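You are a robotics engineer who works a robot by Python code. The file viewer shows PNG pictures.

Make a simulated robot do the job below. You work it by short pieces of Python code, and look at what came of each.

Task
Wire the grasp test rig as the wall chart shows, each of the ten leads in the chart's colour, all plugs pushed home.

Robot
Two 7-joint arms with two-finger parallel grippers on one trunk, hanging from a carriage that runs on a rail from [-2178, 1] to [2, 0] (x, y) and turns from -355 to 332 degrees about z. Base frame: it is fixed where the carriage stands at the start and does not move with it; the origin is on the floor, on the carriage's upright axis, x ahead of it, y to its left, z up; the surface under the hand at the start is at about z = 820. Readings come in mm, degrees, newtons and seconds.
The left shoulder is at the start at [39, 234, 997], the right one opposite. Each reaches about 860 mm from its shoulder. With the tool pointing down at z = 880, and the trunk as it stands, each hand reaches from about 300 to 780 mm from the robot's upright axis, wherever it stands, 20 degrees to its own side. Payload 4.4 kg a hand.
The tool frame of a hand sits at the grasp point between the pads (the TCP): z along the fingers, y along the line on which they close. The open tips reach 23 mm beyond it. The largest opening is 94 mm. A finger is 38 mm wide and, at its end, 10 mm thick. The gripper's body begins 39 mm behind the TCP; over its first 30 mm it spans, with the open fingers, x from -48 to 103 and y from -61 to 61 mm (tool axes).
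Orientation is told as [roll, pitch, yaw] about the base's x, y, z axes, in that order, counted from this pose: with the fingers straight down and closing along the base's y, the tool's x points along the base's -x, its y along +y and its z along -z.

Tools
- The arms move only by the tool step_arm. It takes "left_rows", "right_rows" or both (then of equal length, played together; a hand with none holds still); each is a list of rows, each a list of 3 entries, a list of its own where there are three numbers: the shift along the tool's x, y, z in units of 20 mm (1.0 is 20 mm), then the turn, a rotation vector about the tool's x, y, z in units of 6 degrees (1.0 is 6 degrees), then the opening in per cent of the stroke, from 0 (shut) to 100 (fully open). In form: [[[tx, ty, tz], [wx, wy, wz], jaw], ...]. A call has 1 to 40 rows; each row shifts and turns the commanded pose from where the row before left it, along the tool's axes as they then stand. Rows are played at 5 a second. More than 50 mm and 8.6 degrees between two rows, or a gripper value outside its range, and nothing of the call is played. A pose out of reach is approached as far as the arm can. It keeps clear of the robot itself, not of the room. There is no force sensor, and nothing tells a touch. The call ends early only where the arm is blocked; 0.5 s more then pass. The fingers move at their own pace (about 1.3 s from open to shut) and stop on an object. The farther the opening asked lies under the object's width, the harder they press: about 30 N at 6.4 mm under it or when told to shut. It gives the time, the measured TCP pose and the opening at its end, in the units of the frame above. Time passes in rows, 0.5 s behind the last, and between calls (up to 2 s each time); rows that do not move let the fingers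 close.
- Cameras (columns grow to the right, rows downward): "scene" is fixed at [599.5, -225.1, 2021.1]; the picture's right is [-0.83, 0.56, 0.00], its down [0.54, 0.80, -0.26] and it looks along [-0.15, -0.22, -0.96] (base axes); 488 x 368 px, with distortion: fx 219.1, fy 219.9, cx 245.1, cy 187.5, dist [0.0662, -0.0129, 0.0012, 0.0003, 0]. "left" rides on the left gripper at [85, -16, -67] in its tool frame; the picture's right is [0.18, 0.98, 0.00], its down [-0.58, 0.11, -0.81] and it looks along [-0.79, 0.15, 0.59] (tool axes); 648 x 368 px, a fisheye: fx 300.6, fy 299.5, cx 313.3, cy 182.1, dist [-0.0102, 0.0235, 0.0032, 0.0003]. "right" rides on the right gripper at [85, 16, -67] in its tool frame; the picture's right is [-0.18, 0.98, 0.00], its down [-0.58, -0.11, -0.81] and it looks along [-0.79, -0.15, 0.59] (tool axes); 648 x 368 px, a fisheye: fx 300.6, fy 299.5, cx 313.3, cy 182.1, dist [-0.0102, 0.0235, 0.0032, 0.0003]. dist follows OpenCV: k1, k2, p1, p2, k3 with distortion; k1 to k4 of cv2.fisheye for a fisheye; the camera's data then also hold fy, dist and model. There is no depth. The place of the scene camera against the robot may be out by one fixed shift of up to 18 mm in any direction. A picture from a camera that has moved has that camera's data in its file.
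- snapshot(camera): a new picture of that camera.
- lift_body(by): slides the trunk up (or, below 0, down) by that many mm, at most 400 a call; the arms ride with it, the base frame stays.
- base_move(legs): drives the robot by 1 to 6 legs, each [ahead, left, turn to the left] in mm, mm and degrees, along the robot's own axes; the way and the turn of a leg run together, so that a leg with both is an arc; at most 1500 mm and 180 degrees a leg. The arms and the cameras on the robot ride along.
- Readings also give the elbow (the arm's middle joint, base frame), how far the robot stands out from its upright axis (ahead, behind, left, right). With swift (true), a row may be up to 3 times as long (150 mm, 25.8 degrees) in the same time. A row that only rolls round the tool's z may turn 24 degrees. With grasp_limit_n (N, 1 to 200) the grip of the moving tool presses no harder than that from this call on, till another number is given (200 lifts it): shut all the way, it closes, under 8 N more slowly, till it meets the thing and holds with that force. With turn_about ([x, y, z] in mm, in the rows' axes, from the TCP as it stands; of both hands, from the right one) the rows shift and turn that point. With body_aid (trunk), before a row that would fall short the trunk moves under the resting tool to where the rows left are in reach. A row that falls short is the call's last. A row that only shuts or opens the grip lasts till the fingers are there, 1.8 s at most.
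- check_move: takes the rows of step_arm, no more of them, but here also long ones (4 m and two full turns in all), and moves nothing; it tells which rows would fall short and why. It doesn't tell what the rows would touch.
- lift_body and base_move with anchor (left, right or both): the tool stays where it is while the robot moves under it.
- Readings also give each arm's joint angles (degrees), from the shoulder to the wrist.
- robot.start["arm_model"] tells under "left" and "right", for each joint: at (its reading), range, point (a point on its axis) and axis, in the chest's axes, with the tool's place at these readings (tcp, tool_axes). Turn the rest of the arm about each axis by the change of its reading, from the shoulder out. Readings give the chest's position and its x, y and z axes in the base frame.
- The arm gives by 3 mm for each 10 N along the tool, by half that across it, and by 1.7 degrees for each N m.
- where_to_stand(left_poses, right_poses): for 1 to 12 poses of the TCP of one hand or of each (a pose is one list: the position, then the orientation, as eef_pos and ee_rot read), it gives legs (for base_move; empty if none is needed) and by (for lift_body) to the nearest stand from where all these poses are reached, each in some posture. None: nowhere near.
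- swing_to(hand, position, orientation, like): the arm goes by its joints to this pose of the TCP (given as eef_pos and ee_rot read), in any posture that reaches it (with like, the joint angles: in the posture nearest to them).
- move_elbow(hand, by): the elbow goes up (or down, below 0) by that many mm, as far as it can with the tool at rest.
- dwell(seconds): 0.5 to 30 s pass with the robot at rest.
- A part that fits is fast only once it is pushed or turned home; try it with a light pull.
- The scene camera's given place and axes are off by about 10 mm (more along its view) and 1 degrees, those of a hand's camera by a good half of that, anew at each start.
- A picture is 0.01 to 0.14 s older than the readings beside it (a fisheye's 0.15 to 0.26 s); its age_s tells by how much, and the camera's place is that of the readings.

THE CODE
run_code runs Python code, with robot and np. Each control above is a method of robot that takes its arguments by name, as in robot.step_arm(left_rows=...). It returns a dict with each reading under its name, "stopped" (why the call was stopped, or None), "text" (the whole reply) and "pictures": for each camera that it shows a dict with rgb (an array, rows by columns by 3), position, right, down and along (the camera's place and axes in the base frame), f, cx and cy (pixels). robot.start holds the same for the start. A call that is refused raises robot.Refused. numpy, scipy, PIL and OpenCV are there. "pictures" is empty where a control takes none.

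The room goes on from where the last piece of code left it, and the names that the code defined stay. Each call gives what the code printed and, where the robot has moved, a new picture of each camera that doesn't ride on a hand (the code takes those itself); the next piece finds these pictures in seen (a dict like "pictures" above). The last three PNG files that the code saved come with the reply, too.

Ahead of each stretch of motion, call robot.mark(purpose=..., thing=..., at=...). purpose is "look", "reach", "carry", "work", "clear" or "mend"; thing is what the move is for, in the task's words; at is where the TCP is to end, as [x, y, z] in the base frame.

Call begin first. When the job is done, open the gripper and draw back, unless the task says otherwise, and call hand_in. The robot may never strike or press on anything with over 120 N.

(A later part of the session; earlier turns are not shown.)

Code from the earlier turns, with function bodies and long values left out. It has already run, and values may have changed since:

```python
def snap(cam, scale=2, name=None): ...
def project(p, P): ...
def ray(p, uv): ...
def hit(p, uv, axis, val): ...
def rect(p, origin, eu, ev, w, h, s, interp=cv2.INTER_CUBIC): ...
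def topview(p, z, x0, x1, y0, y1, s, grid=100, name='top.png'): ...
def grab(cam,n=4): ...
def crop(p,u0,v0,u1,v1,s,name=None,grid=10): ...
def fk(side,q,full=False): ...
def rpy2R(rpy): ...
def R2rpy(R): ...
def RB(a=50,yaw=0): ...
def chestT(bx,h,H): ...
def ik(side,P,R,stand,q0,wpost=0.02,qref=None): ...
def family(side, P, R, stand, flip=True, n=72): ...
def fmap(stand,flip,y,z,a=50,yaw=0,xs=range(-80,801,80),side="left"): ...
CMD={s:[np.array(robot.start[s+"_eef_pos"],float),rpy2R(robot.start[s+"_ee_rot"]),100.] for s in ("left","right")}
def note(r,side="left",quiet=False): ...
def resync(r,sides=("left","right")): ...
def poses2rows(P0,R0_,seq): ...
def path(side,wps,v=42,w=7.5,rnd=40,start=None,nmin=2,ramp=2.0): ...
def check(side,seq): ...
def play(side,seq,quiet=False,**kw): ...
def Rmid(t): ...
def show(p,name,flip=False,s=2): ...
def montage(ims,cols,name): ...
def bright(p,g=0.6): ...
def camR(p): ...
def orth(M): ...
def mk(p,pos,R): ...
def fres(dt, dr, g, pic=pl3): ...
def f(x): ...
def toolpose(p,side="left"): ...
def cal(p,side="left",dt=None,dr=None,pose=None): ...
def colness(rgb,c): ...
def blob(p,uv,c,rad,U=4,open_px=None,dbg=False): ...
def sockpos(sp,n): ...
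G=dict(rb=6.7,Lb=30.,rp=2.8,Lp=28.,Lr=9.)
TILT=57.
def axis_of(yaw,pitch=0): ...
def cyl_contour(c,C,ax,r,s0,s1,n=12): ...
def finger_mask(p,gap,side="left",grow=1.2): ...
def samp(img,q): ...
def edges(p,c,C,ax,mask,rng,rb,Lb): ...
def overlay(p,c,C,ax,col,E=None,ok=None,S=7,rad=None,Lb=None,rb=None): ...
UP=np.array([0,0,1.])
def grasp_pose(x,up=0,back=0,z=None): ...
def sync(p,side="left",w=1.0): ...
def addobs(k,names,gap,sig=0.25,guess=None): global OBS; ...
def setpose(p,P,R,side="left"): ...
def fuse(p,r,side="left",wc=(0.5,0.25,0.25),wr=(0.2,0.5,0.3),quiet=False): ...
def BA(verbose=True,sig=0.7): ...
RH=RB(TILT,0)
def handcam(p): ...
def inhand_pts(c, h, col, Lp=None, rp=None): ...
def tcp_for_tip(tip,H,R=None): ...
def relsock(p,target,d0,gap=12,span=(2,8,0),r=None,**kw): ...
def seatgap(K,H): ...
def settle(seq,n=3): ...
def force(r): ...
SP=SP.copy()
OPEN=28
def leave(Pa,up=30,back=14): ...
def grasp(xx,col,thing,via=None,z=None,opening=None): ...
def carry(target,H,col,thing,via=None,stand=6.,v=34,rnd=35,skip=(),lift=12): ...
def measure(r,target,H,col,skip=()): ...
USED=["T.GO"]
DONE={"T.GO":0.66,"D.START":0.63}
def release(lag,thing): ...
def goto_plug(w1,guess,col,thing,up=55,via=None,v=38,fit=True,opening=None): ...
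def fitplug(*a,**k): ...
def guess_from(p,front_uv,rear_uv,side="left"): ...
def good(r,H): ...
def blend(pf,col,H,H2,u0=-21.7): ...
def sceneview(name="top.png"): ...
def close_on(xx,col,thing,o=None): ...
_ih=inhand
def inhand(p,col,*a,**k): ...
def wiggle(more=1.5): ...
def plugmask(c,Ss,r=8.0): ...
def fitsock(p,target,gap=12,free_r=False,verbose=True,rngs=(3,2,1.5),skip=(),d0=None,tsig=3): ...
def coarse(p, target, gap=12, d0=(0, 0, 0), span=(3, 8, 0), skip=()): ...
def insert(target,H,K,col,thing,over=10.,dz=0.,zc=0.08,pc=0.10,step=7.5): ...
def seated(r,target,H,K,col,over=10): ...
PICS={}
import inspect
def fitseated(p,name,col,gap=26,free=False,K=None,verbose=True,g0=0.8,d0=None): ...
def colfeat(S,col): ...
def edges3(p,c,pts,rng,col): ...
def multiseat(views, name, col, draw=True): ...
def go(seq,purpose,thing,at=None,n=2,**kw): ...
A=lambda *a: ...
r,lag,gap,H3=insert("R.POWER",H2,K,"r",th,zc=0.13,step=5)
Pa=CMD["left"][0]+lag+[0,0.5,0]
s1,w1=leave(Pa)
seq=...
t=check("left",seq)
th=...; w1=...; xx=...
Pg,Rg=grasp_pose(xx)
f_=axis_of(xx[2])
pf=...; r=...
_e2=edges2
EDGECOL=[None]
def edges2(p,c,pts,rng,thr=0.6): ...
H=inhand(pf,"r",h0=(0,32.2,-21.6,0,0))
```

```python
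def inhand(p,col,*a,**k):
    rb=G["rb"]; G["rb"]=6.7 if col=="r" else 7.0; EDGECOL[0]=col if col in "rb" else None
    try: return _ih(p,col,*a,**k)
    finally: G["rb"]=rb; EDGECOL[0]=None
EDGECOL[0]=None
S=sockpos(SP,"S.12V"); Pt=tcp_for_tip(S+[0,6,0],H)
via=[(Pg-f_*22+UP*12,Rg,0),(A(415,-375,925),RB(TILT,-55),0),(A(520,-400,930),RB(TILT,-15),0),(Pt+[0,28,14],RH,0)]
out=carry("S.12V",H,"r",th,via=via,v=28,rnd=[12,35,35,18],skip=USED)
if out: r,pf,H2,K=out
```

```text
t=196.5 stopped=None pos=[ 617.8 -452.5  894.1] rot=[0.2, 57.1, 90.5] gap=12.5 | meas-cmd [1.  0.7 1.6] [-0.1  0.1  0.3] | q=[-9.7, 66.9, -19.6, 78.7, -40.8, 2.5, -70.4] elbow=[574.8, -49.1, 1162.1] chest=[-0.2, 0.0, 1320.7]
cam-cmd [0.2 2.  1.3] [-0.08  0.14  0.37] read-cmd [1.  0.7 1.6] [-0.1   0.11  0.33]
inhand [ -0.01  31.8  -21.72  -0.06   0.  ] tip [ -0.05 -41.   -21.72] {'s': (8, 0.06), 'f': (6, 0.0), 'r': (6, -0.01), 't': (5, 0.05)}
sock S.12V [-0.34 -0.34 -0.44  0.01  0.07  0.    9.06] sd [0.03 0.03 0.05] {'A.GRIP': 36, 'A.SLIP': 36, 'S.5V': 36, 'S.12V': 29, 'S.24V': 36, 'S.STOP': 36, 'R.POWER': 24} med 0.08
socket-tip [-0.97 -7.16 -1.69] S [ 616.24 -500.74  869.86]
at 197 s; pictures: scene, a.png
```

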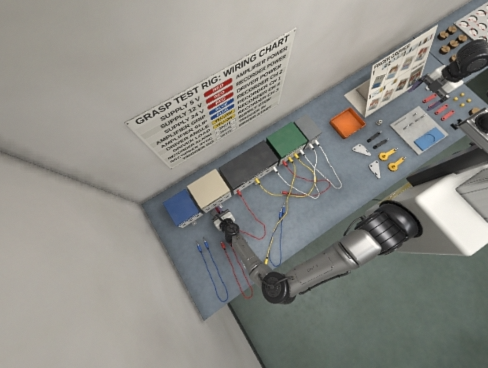

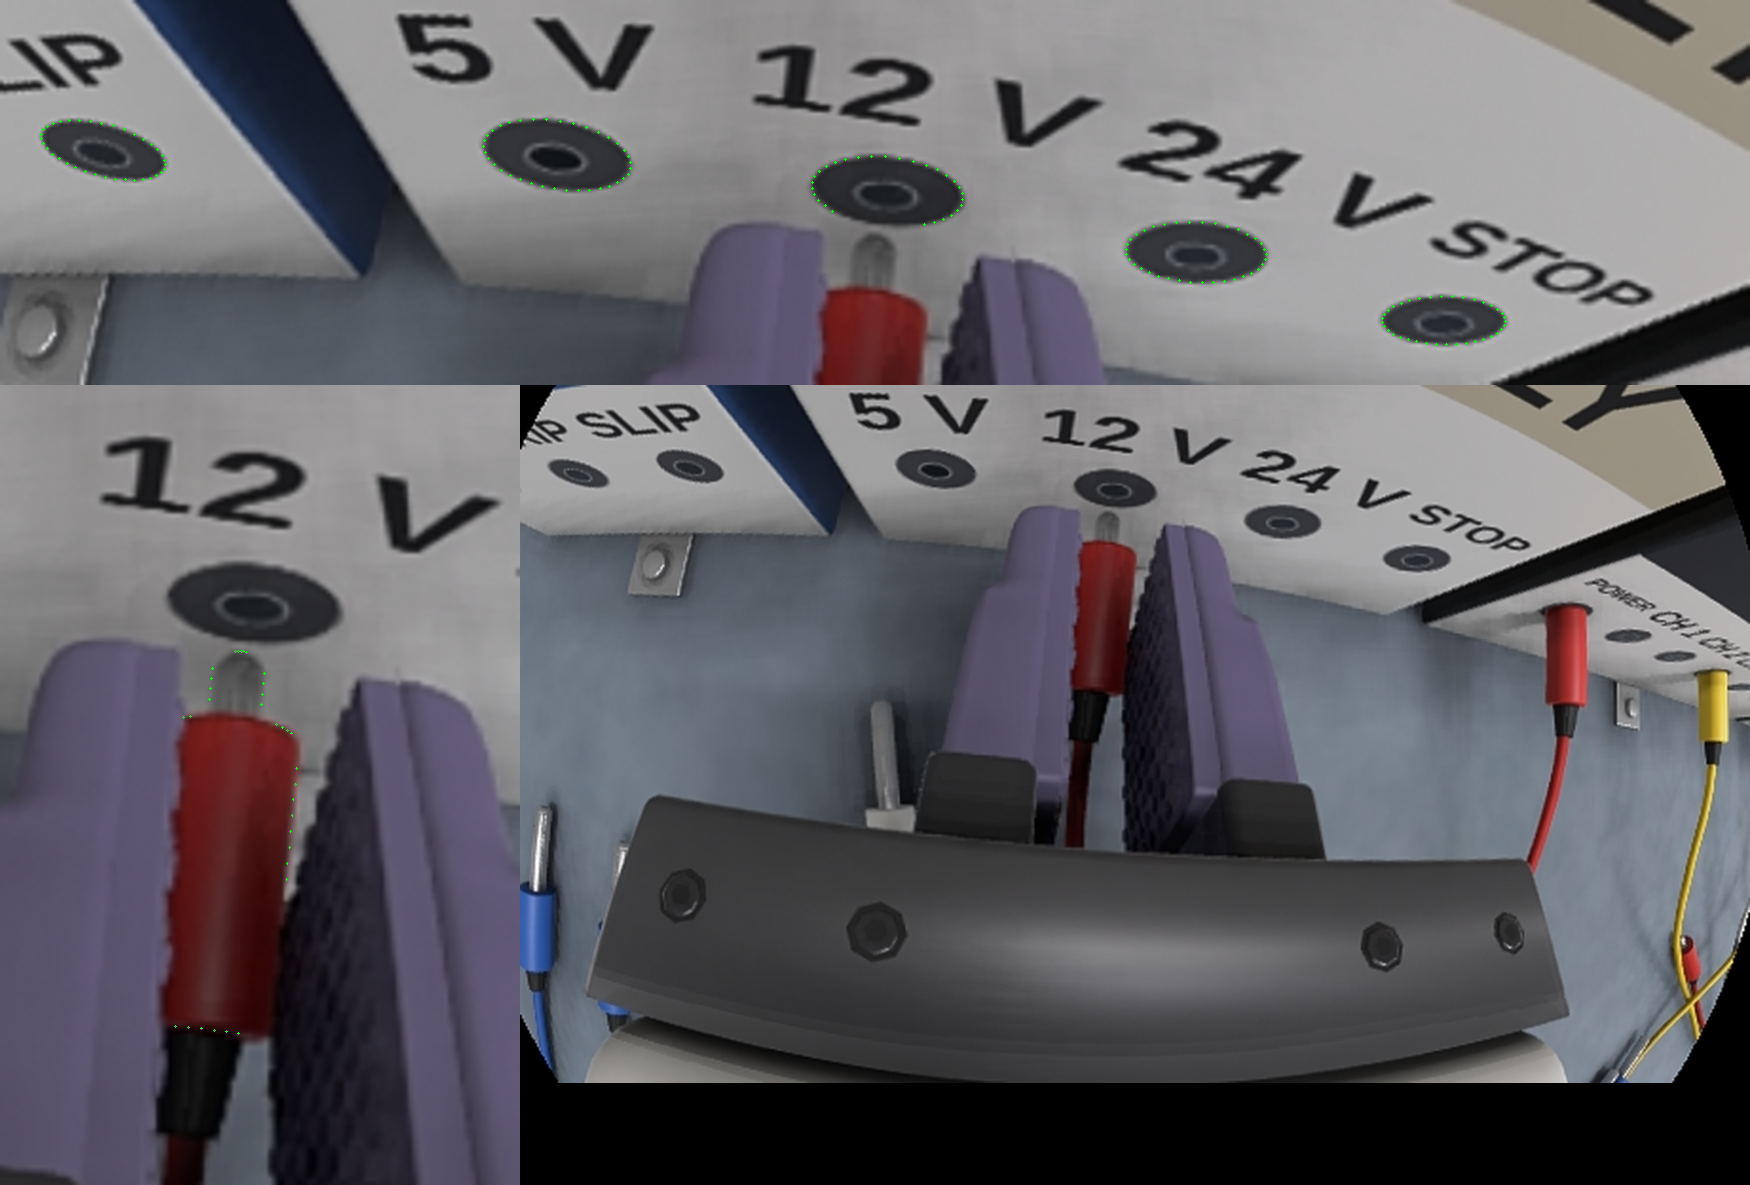

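```python
H2=blend(pf,"r",H,H2); Hk=H2
Pt=tcp_for_tip(K["S"]+[0,2.5,0],H2)
r=go([(Pt,RH,0)],"carry",th,n=2)
r,pf,H2b,K=measure(r,"S.12V",H2,"r",skip=USED)
```

```text
inhand [ -0.04  31.84 -21.88  -0.06   0.  ] tip [ -0.07 -41.04 -21.88] {'s': (8, 0.06), 'f': (6, -0.05), 'r': (6, -0.06), 't': (5, -0.02)}
t=197.4 stopped=None pos=[ 615.8 -456.4  892. ] rot=[-0.3, 56.7, 89.6] gap=12.5 | meas-cmd [-0.5  0.8  0.3] [ 0.3 -0.2 -0.1] | q=[-7.3, 67.3, -22.3, 77.9, -40.9, 2.7, -70.1] elbow=[572.0, -52.2, 1163.1] chest=[-0.1, -0.2, 1320.7]
cam-cmd [0.3 0.5 0.8] [ 0.26 -0.1  -0.19] read-cmd [-0.5  0.8  0.3] [ 0.3  -0.17 -0.15]
inhand [  0.01  31.8  -21.74  -0.18   0.01] tip [ -0.1  -41.   -21.74] {'s': (8, 0.09), 'f': (6, 0.01), 'r': (6, -0.02)}
sock S.12V [-0.27 -0.68 -0.03 -0.03  0.15  0.05  9.04] sd [0.04 0.03 0.06] {'A.SLIP': 36, 'S.5V': 36, 'S.12V': 28, 'S.24V': 36, 'S.STOP': 36, 'R.POWER': 25} med 0.09
socket-tip [ 0.23 -3.29  0.16] S [ 616.31 -501.08  870.27]
at 197 s; pictures: scene, a.png
```

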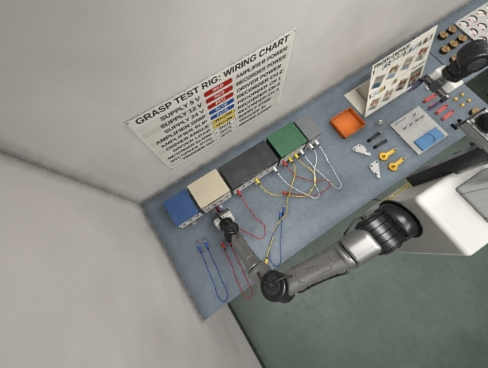

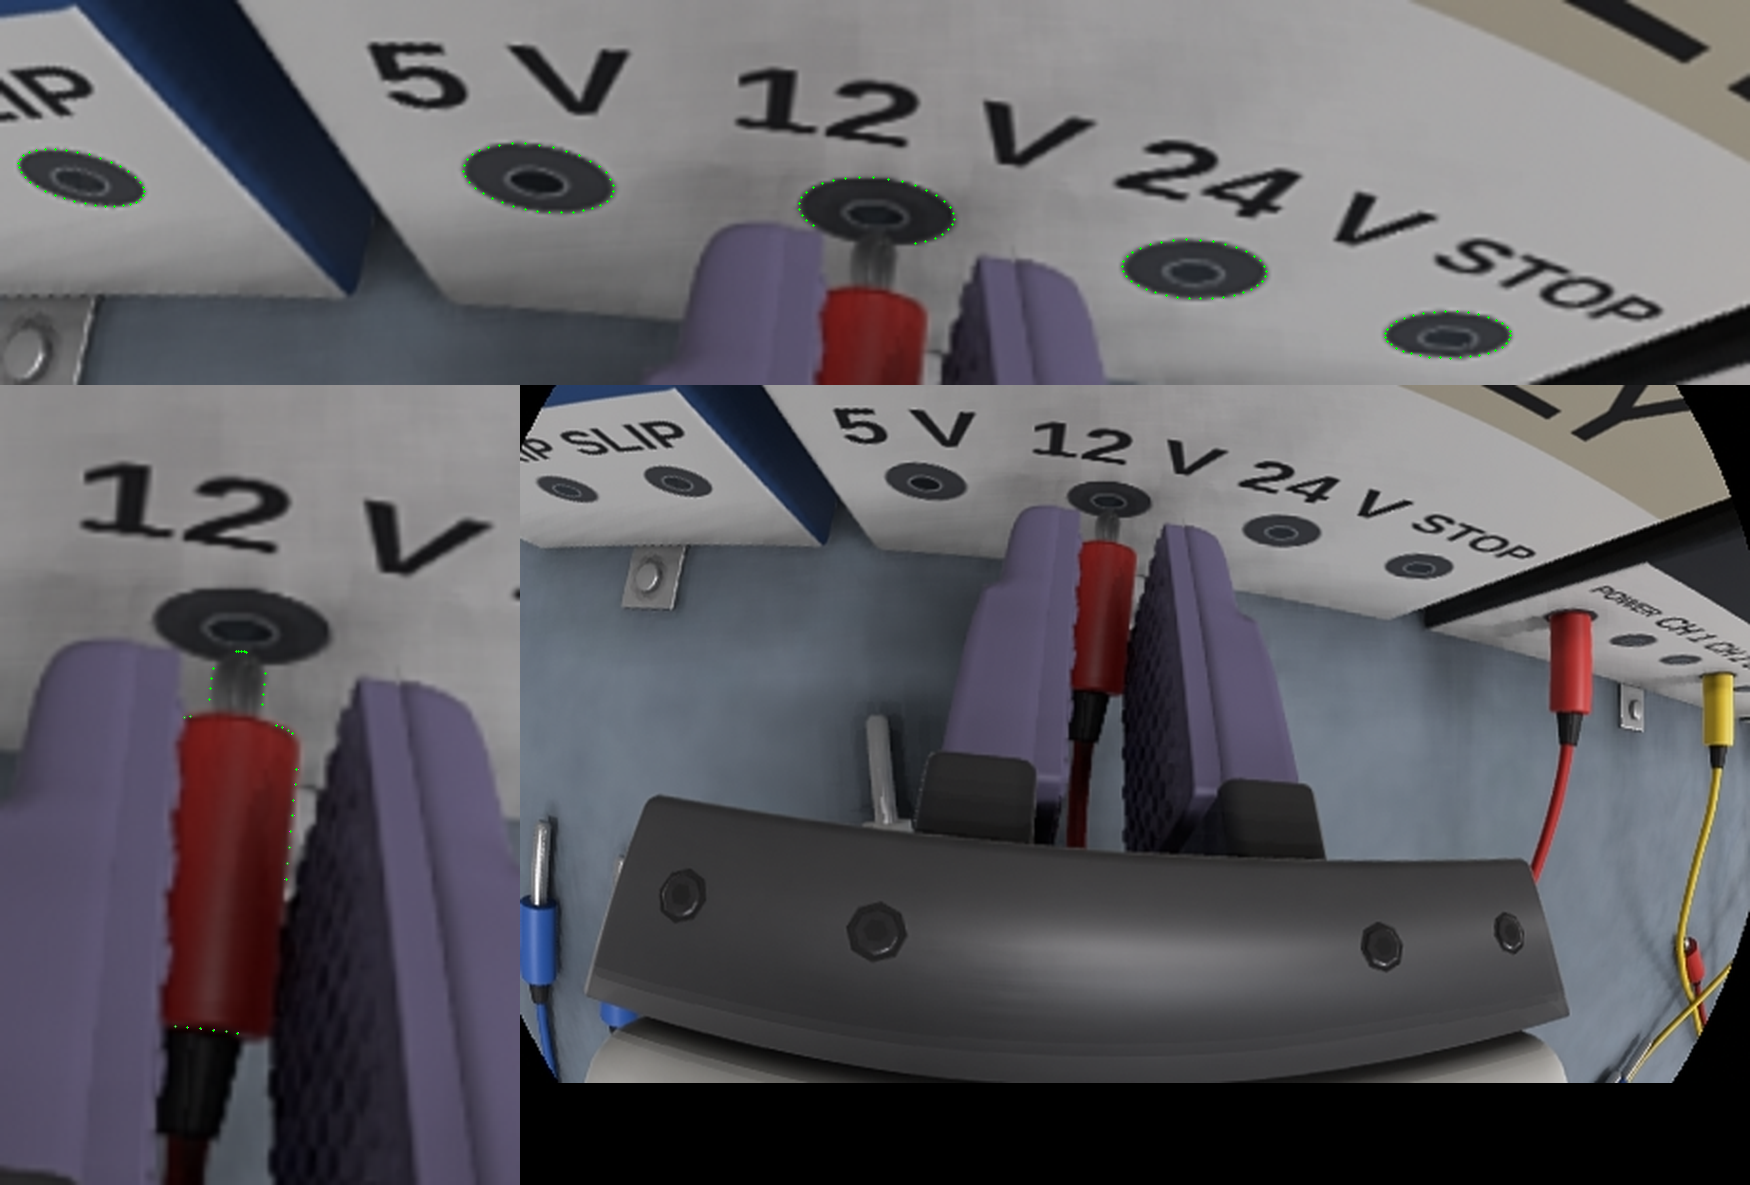

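```python
r,lag,gap,H3=insert("S.12V",Hk,K,"r",th,zc=0.13,step=5)
ps=sceneview()
```

```text
t=199.4 stopped=None pos=[ 617.6 -469.2  891.7] rot=[0.3, 57.1, 90.3] gap=12.5 | meas-cmd [ 1.2 10.  -1.7] [0.9 0.2 0. ] | q=[-2.5, 66.4, -25.7, 75.6, -41.3, 3.4, -69.5] elbow=[570.7, -66.5, 1158.9] chest=[-1.2, 1.9, 1321.8]
sock S.12V [ -0.44 -10.94   1.59   0.02   0.08   0.04   9.05] sd [0.05 0.03 0.07] {'A.SLIP': 36, 'S.5V': 36, 'S.12V': 10, 'S.24V': 28, 'S.STOP': 36, 'R.POWER': 25} med 0.1
inhand [  0.22  31.4  -20.61  -0.2 ]
trunk [ 0.16  -0.004  0.017] hand minus command [ 0.17 10.27 -1.61] FACE minus socket [0.32 0.67 1.02]
hand z moved -0.31
at 199 s; pictures: scene, a.png, top.png
```

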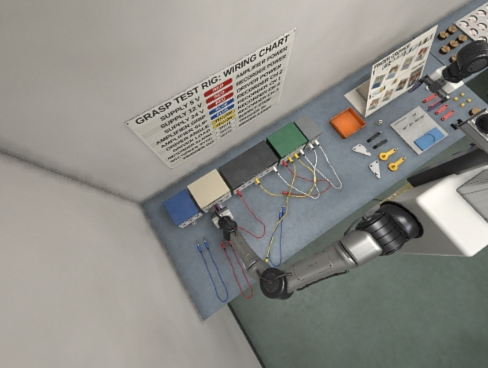

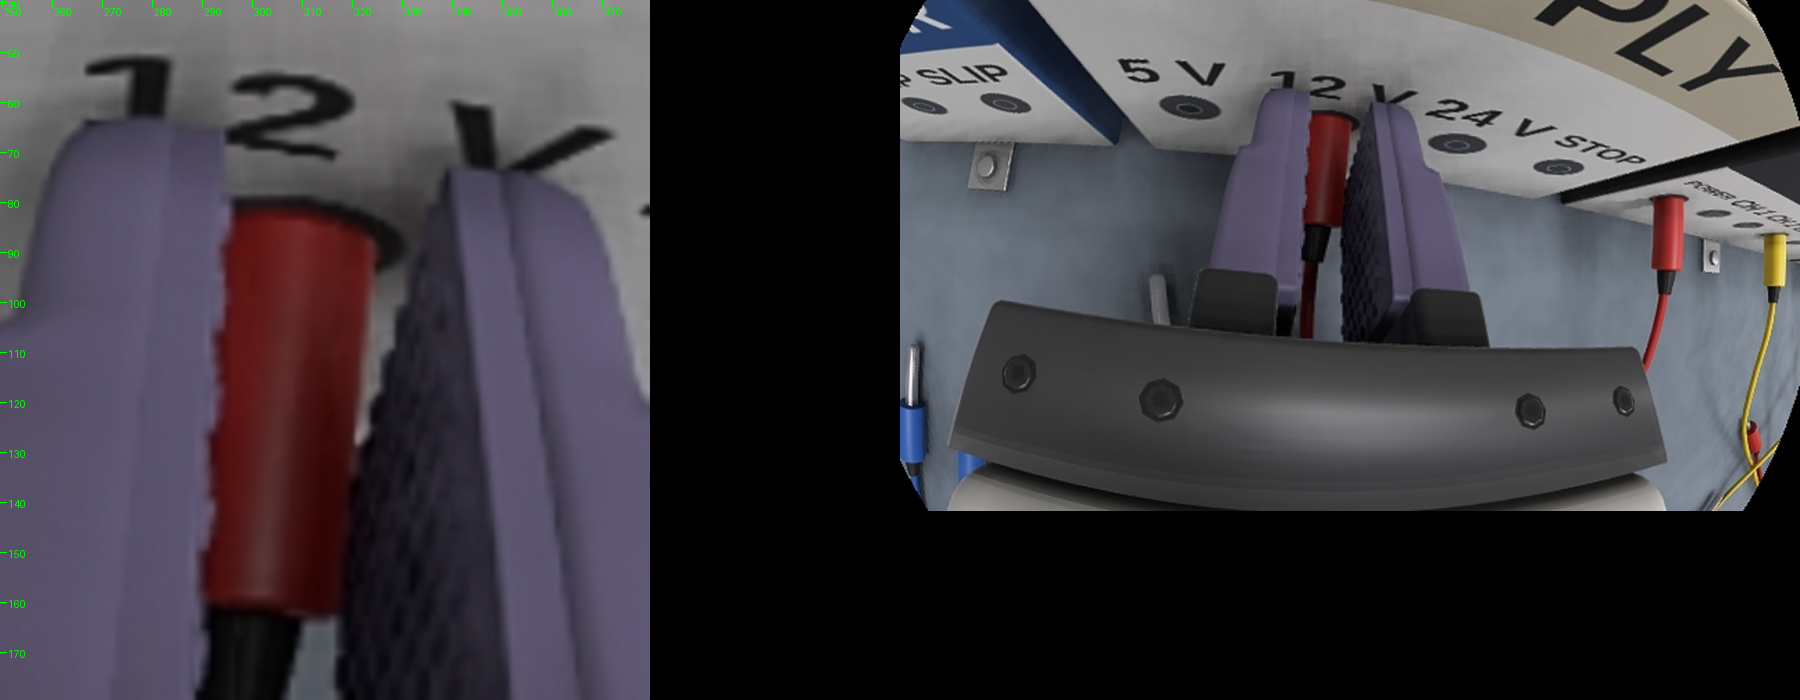

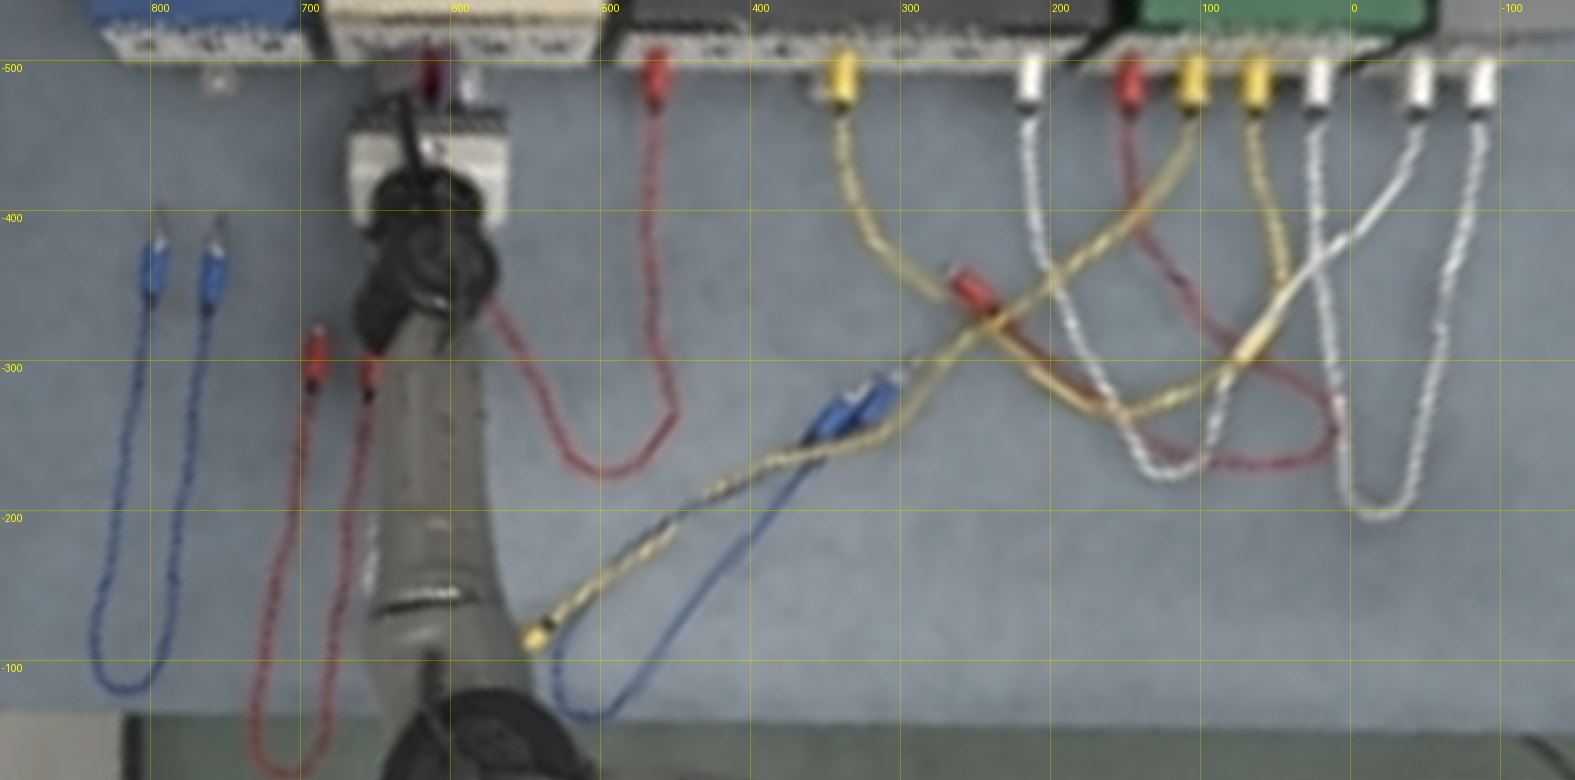

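```python
USED.append("S.12V"); DONE["S.12V"]=gap[1]
def coarsecheck(wps):
    rows=poses2rows(CMD["left"][0],CMD["left"][1],[(np.array(w[0],float),w[1],w[2]) for w in wps]) if False else None
    seq=path("left",wps,v=140,w=25,ramp=0.01,rnd=30)
    return len(seq),check("left",seq)
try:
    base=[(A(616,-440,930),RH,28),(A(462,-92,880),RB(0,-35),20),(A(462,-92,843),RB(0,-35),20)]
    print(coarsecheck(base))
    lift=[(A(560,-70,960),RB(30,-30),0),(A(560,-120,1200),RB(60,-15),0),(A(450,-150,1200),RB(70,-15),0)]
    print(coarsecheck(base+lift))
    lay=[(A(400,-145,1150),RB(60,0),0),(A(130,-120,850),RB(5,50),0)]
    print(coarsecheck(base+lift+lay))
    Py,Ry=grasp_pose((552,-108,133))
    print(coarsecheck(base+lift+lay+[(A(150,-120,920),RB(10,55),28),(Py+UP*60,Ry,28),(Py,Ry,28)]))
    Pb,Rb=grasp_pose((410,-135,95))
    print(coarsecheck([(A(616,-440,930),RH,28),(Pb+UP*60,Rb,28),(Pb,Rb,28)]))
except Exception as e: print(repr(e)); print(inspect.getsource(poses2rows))
```

```text
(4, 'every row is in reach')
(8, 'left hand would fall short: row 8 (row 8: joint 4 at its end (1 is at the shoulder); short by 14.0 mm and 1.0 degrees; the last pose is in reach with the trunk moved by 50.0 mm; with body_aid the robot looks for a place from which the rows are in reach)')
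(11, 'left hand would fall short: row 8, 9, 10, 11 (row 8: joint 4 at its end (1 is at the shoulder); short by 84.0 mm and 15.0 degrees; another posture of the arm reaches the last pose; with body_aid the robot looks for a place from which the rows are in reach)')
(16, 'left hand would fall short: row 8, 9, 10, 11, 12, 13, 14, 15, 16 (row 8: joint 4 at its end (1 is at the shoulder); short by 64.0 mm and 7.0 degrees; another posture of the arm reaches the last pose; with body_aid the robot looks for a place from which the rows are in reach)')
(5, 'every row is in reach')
at 199 s; pictures: scene
```

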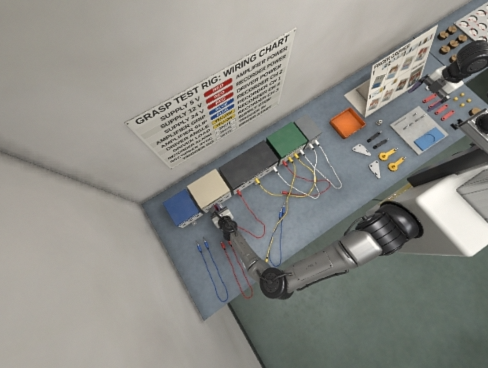

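```python
w1=release(lag,th); th="white lead, ALARM end"
r,plf,xx,pr=goto_plug(w1,(632,-412,-4),"w",th,up=62,fit=False)
xx,I=fitplug(plf,(621,-412),-4,"w",26.3,rngs=(8,5,3,2,1.5)); x2,I2=fitplug(plf,(658,-406),8,"w",26.3,rngs=(8,5,3,2,1.5))
montage([I.resize((450,450)),I2.resize((450,450))],2,"a.png")
```

```text
t=202.0 stopped=None pos=[ 634.7 -393.3  911.2] rot=[-0.5, 57.1, 85.7] gap=26.7 | meas-cmd [1.5 1.1 0.3] [-0.1 -0.3  0.1] | q=[-31.6, 64.2, 5.1, 83.5, -42.2, 11.2, -76.0] elbow=[571.4, 10.6, 1166.3] chest=[-0.5, -0.2, 1321.8]
cam-cmd [-0.6  0.4  1.3] [-0.17 -0.19 -0.03] read-cmd [1.5 1.1 0.3] [-0.12 -0.26  0.12]
plug w [ 626.03 -413.61  -10.11    6.96   29.36] n [24, 6, 5] med res px 0.18
numpy/_core/fromnumeric.py:3860: RuntimeWarning: Mean of empty slice.
  return _methods._mean(a, axis=axis, dtype=dtype,
numpy/_core/_methods.py:144: RuntimeWarning: invalid value encountered in scalar divide
  ret = ret.dtype.type(ret / rcount)
plug w [ 658. -406.    8.    7.   29.] n [0, 0, 0] med res px nan
at 202 s; pictures: scene, left.png, right.png, a.png
```

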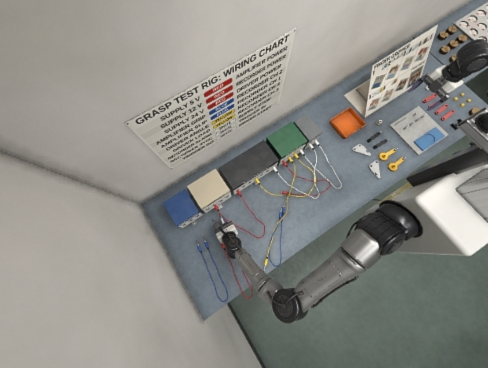

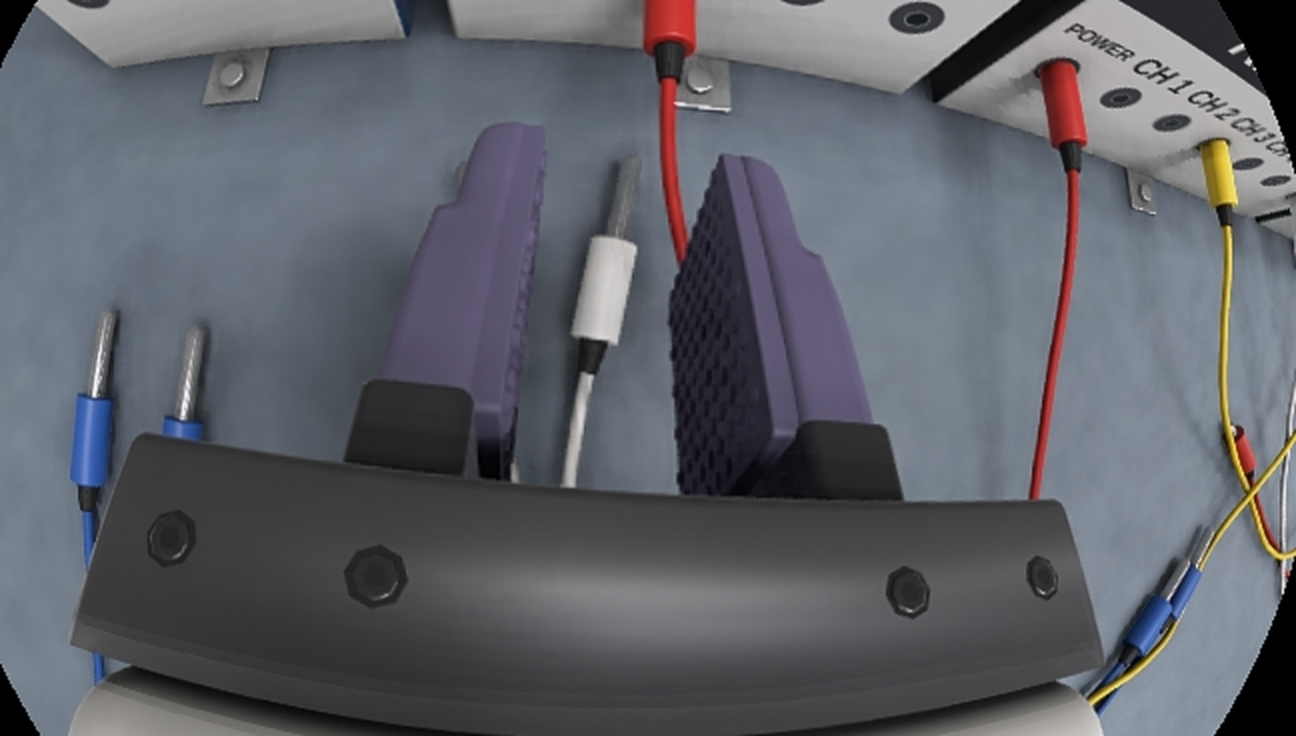

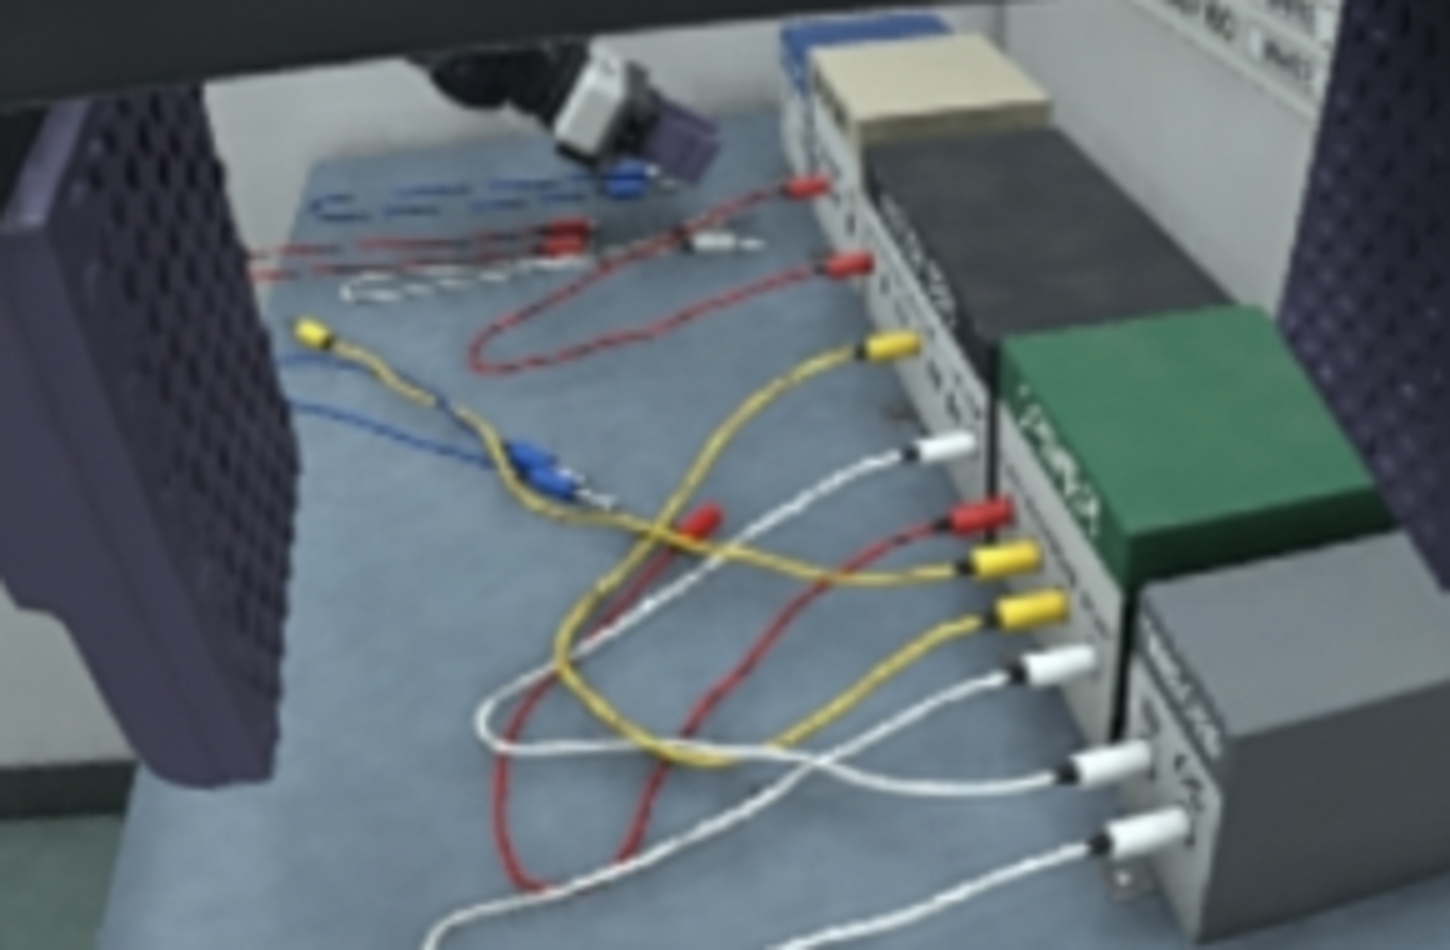

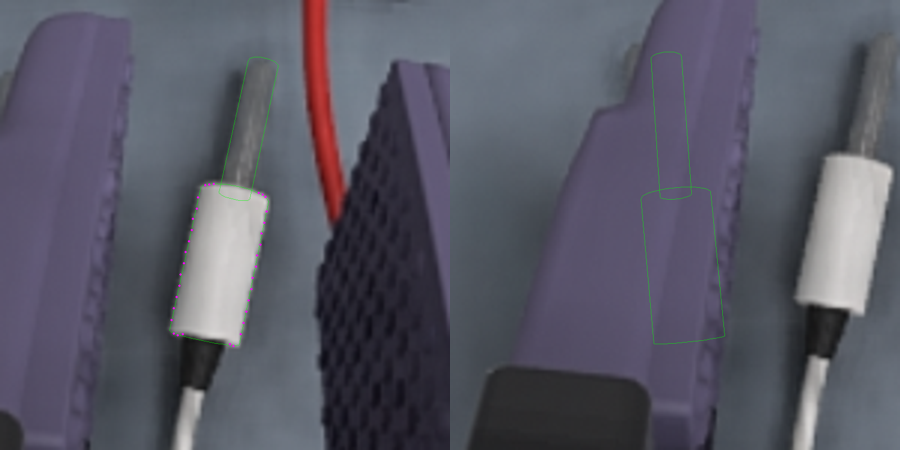

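```python
Pg,Rg=grasp_pose(xx); l_=np.array([np.cos(np.radians(xx[2])),np.sin(np.radians(xx[2])),0])
r,pf,H=grasp(xx,"w",th,via=[(Pg+l_*13+UP*42,Rg,25),(Pg+l_*12+UP*21,Rg,25),(Pg+UP*14,Rg,25)],opening=25)
print(good(r,H)); show(pf,"left.png")
if good(r,H):
    S=sockpos(SP,"R.ALARM"); Pt=tcp_for_tip(S+[0,6,0],H)
    via=[(A(632,-398,945),RB(TILT,-8),0),(A(520,-405,1000),RB(TILT,-5),0),(A(300,-405,965),RH,0),(Pt+[0,16,6],RH,0)]
    out=carry("R.ALARM",H,"w",th,via=via,v=30,rnd=[40,50,40,12],skip=USED)
    if out: r,pf,H2,K=out; ps=sceneview()
```

```text
t=204.2 stopped=None pos=[ 628.3 -395.2  848. ] rot=[0.0, 57.0, 79.9] gap=12.3 | meas-cmd [-0.8  1.1 -0.9] [0. 0. 0.] | q=[-18.5, 55.1, -0.1, 70.2, -44.0, 24.2, -88.0] elbow=[540.3, -5.6, 1107.1] chest=[-2.0, 0.6, 1319.8]
cam-cmd [-1.8  0.7 -0.6] [-0.05  0.08  0.12] read-cmd [-0.8  1.1 -0.9] [0.   0.   0.01]
inhand [  0.15  30.76 -20.68   0.11  -0.  ] tip [  0.25 -60.51 -20.68] {'s': (8, 0.03), 'f': (5, -0.06), 'r': (6, -0.08), 'p': (24, -0.19), 't': (5, 0.41)}
True
t=208.8 stopped=None pos=[ 272.1 -433.7  890.3] rot=[-0.1, 57.2, 89.8] gap=12.3 | meas-cmd [ 0.7  0.2 -0.7] [-0.2 -0.1 -0.1] | q=[-2.2, 45.4, -37.7, 115.3, -18.8, -48.7, -112.1] elbow=[486.2, -56.0, 1045.7] chest=[-1.6, 0.1, 1321.1]
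cam-cmd [ 1.2 -0.3 -0. ] [-0.17  0.09 -0.1 ] read-cmd [ 0.7  0.2 -0.7] [-0.2  -0.05 -0.12]
inhand [  0.15  31.01 -20.96  -0.12   0.  ] tip [  0.04 -60.77 -20.96] {'s': (7, -0.11), 'f': (5, 0.03), 'r': (6, 0.11), 'p': (13, -0.15), 't': (2, -1.26)}
sock R.ALARM [-0.81  0.3  -0.08 -0.05  0.19  0.    9.04] sd [0.04 0.05 0.07] {'R.CH2': 34, 'R.CH3': 12, 'R.CH4': 24, 'R.ALARM': 29, 'R.SYNC': 24, 'D.POWER': 24, 'D.ANGLE': 24} med 0.06
socket-tip [-0.97 -5.37  0.22] S [ 270.8  -500.1   870.22]
at 209 s; pictures: scene, left.png, a.png, top.png
```

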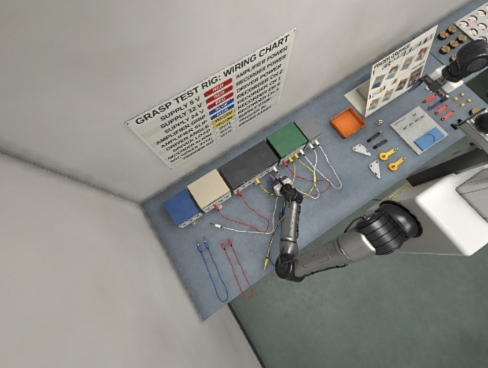

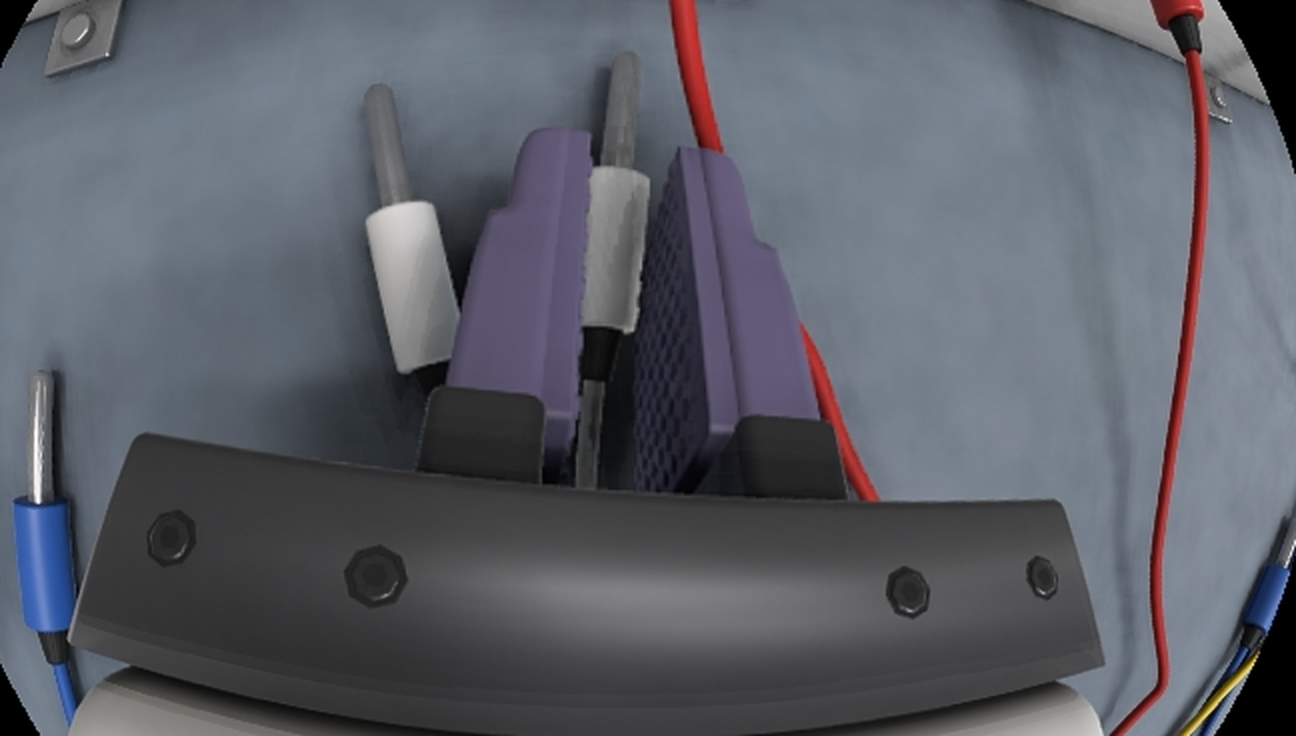

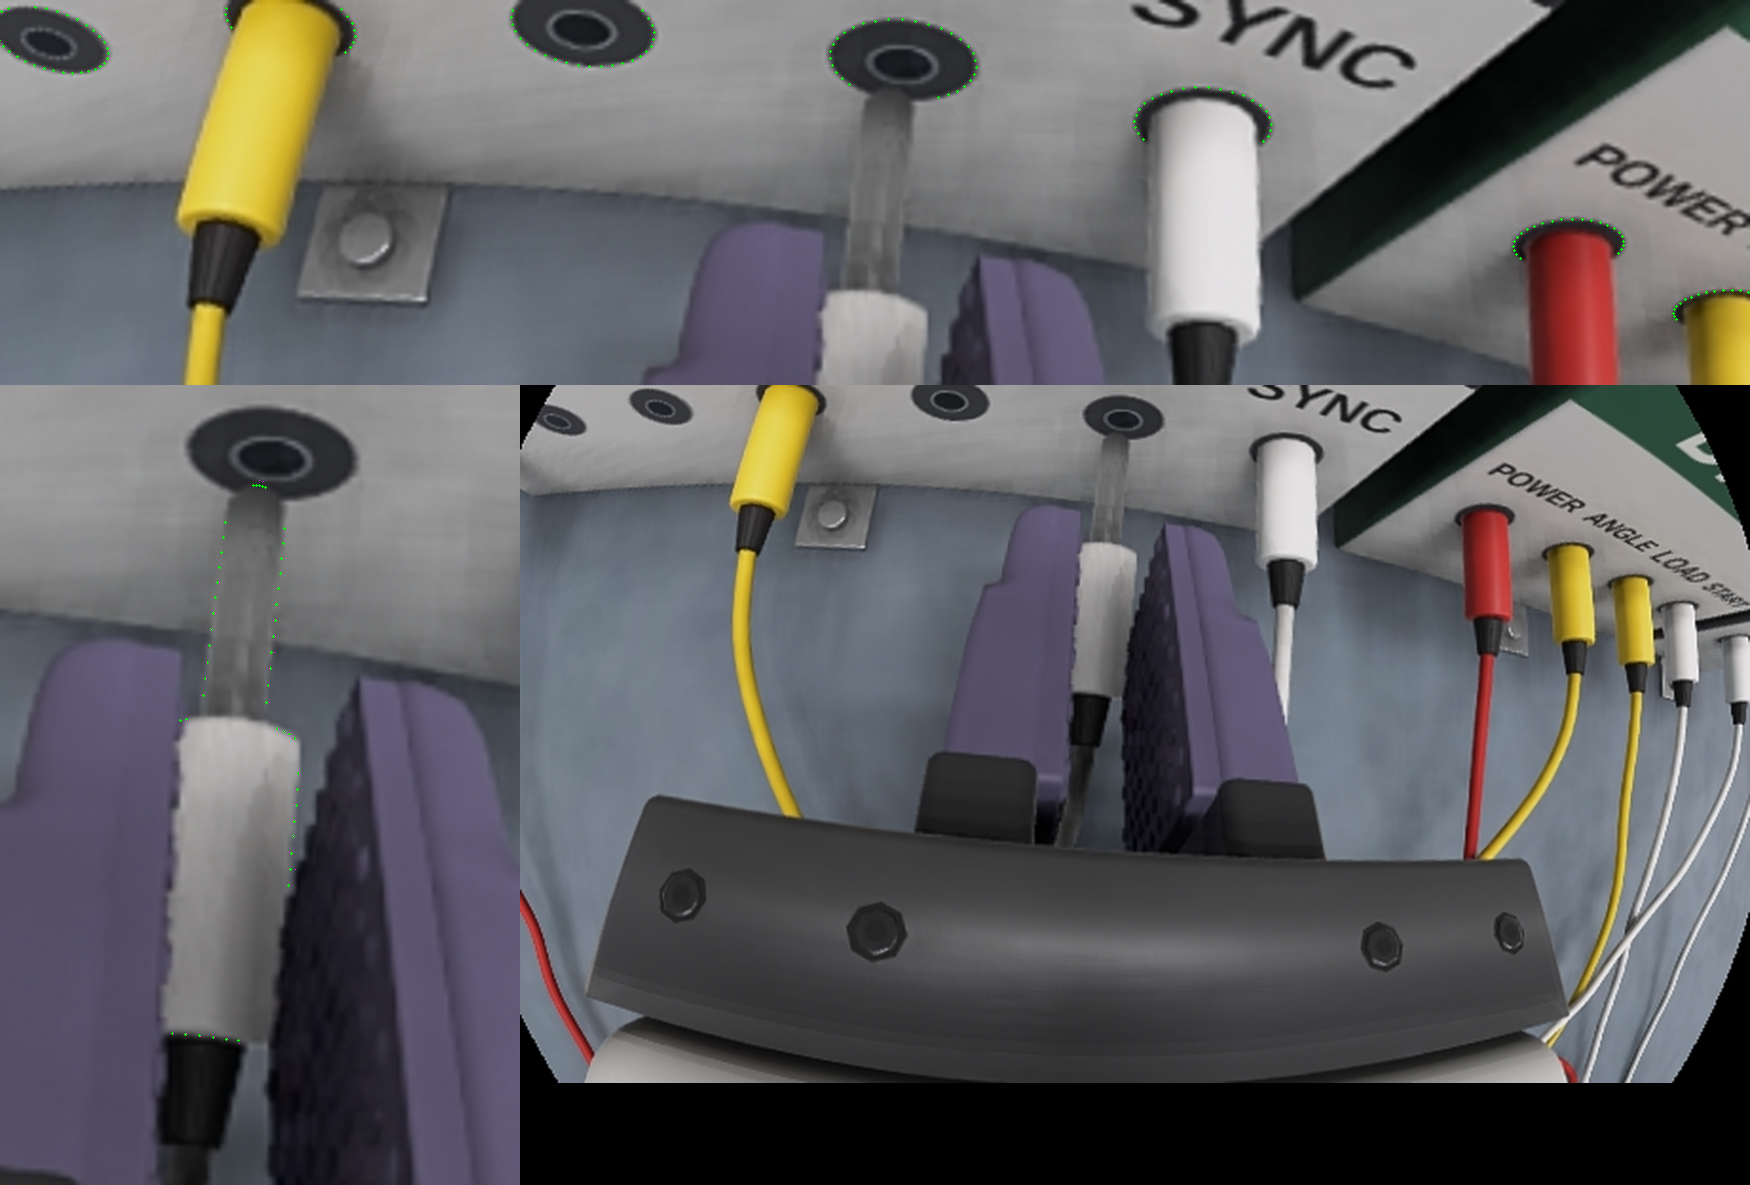

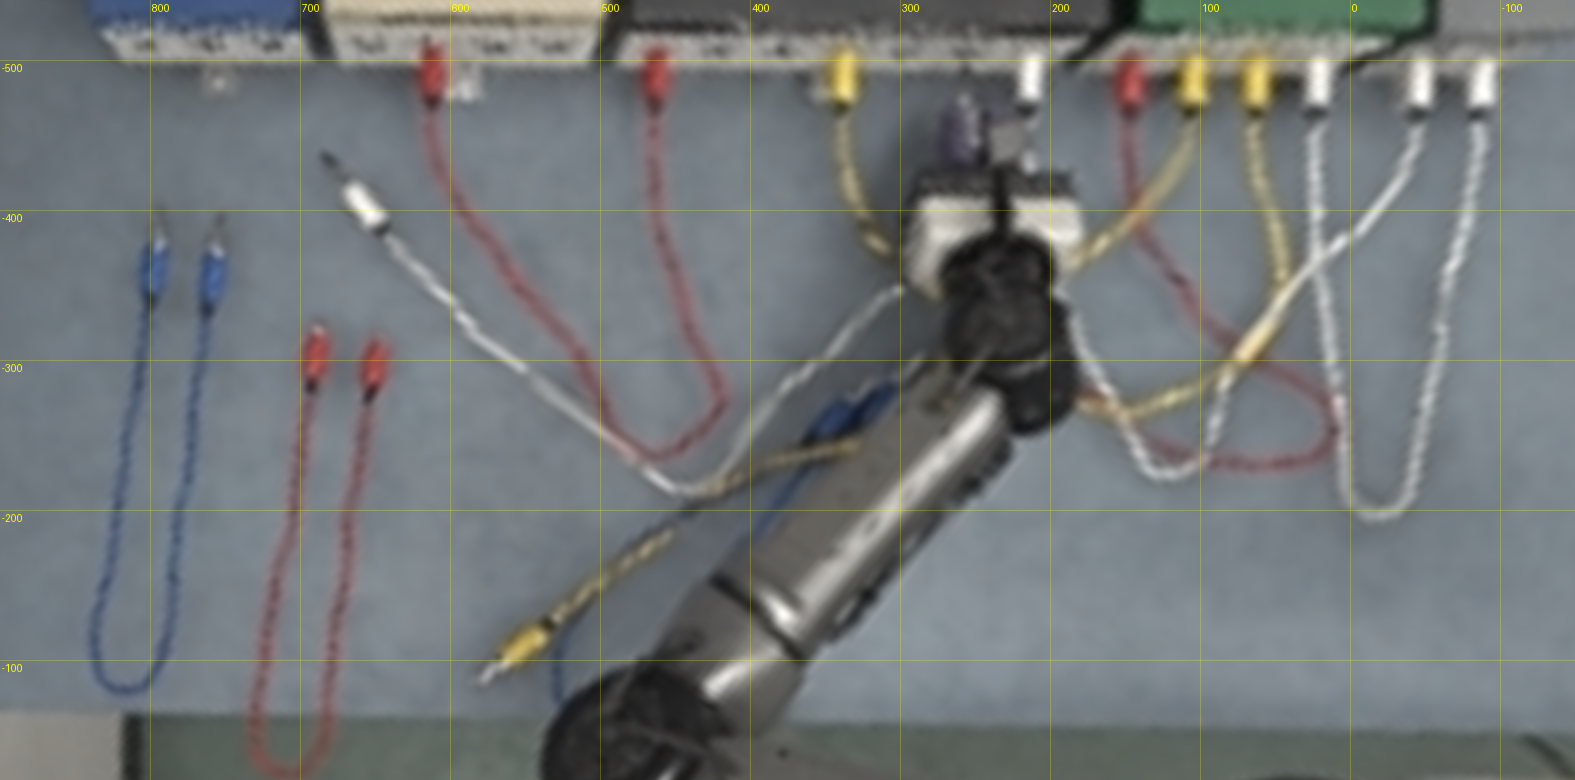

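```python
H2=blend(pf,"w",H,H2,u0=-21.1)
r,lag,gap,H3=insert("R.ALARM",H2,K,"w",th,zc=0.10)
ps=sceneview()
```

```text
inhand [  0.16  31.   -20.91  -0.12   0.  ] tip [  0.05 -60.76 -20.91] {'s': (7, -0.11), 'f': (5, 0.05), 'r': (6, 0.12), 'p': (13, -0.16), 't': (3, -1.24)}
t=211.3 stopped=None pos=[ 271.7 -469.3  890.2] rot=[0.3, 56.7, 90.5] gap=12.3 | meas-cmd [ 1.   9.8 -1.9] [1.3 0.2 0.2] | q=[4.3, 43.6, -39.3, 110.5, -14.3, -48.4, -114.5] elbow=[475.5, -87.3, 1037.9] chest=[-0.8, 1.3, 1322.1]
sock R.ALARM [-0.67 -9.84  1.15 -0.07  0.13 -0.    9.02] sd [0.06 0.04 0.09] {'R.CH2': 36, 'R.CH3': 24, 'R.CH4': 36, 'R.ALARM': 10, 'R.SYNC': 18, 'D.POWER': 24, 'D.ANGLE': 24} med 0.08
inhand [  0.03  30.81 -20.22   0.41]
trunk [ 0.16  -0.018  0.006] hand minus command [-0.15 10.14 -1.23] FACE minus socket [0.05 0.44 0.3 ]
hand z moved -0.23
at 211 s; pictures: scene, a.png, top.png
```

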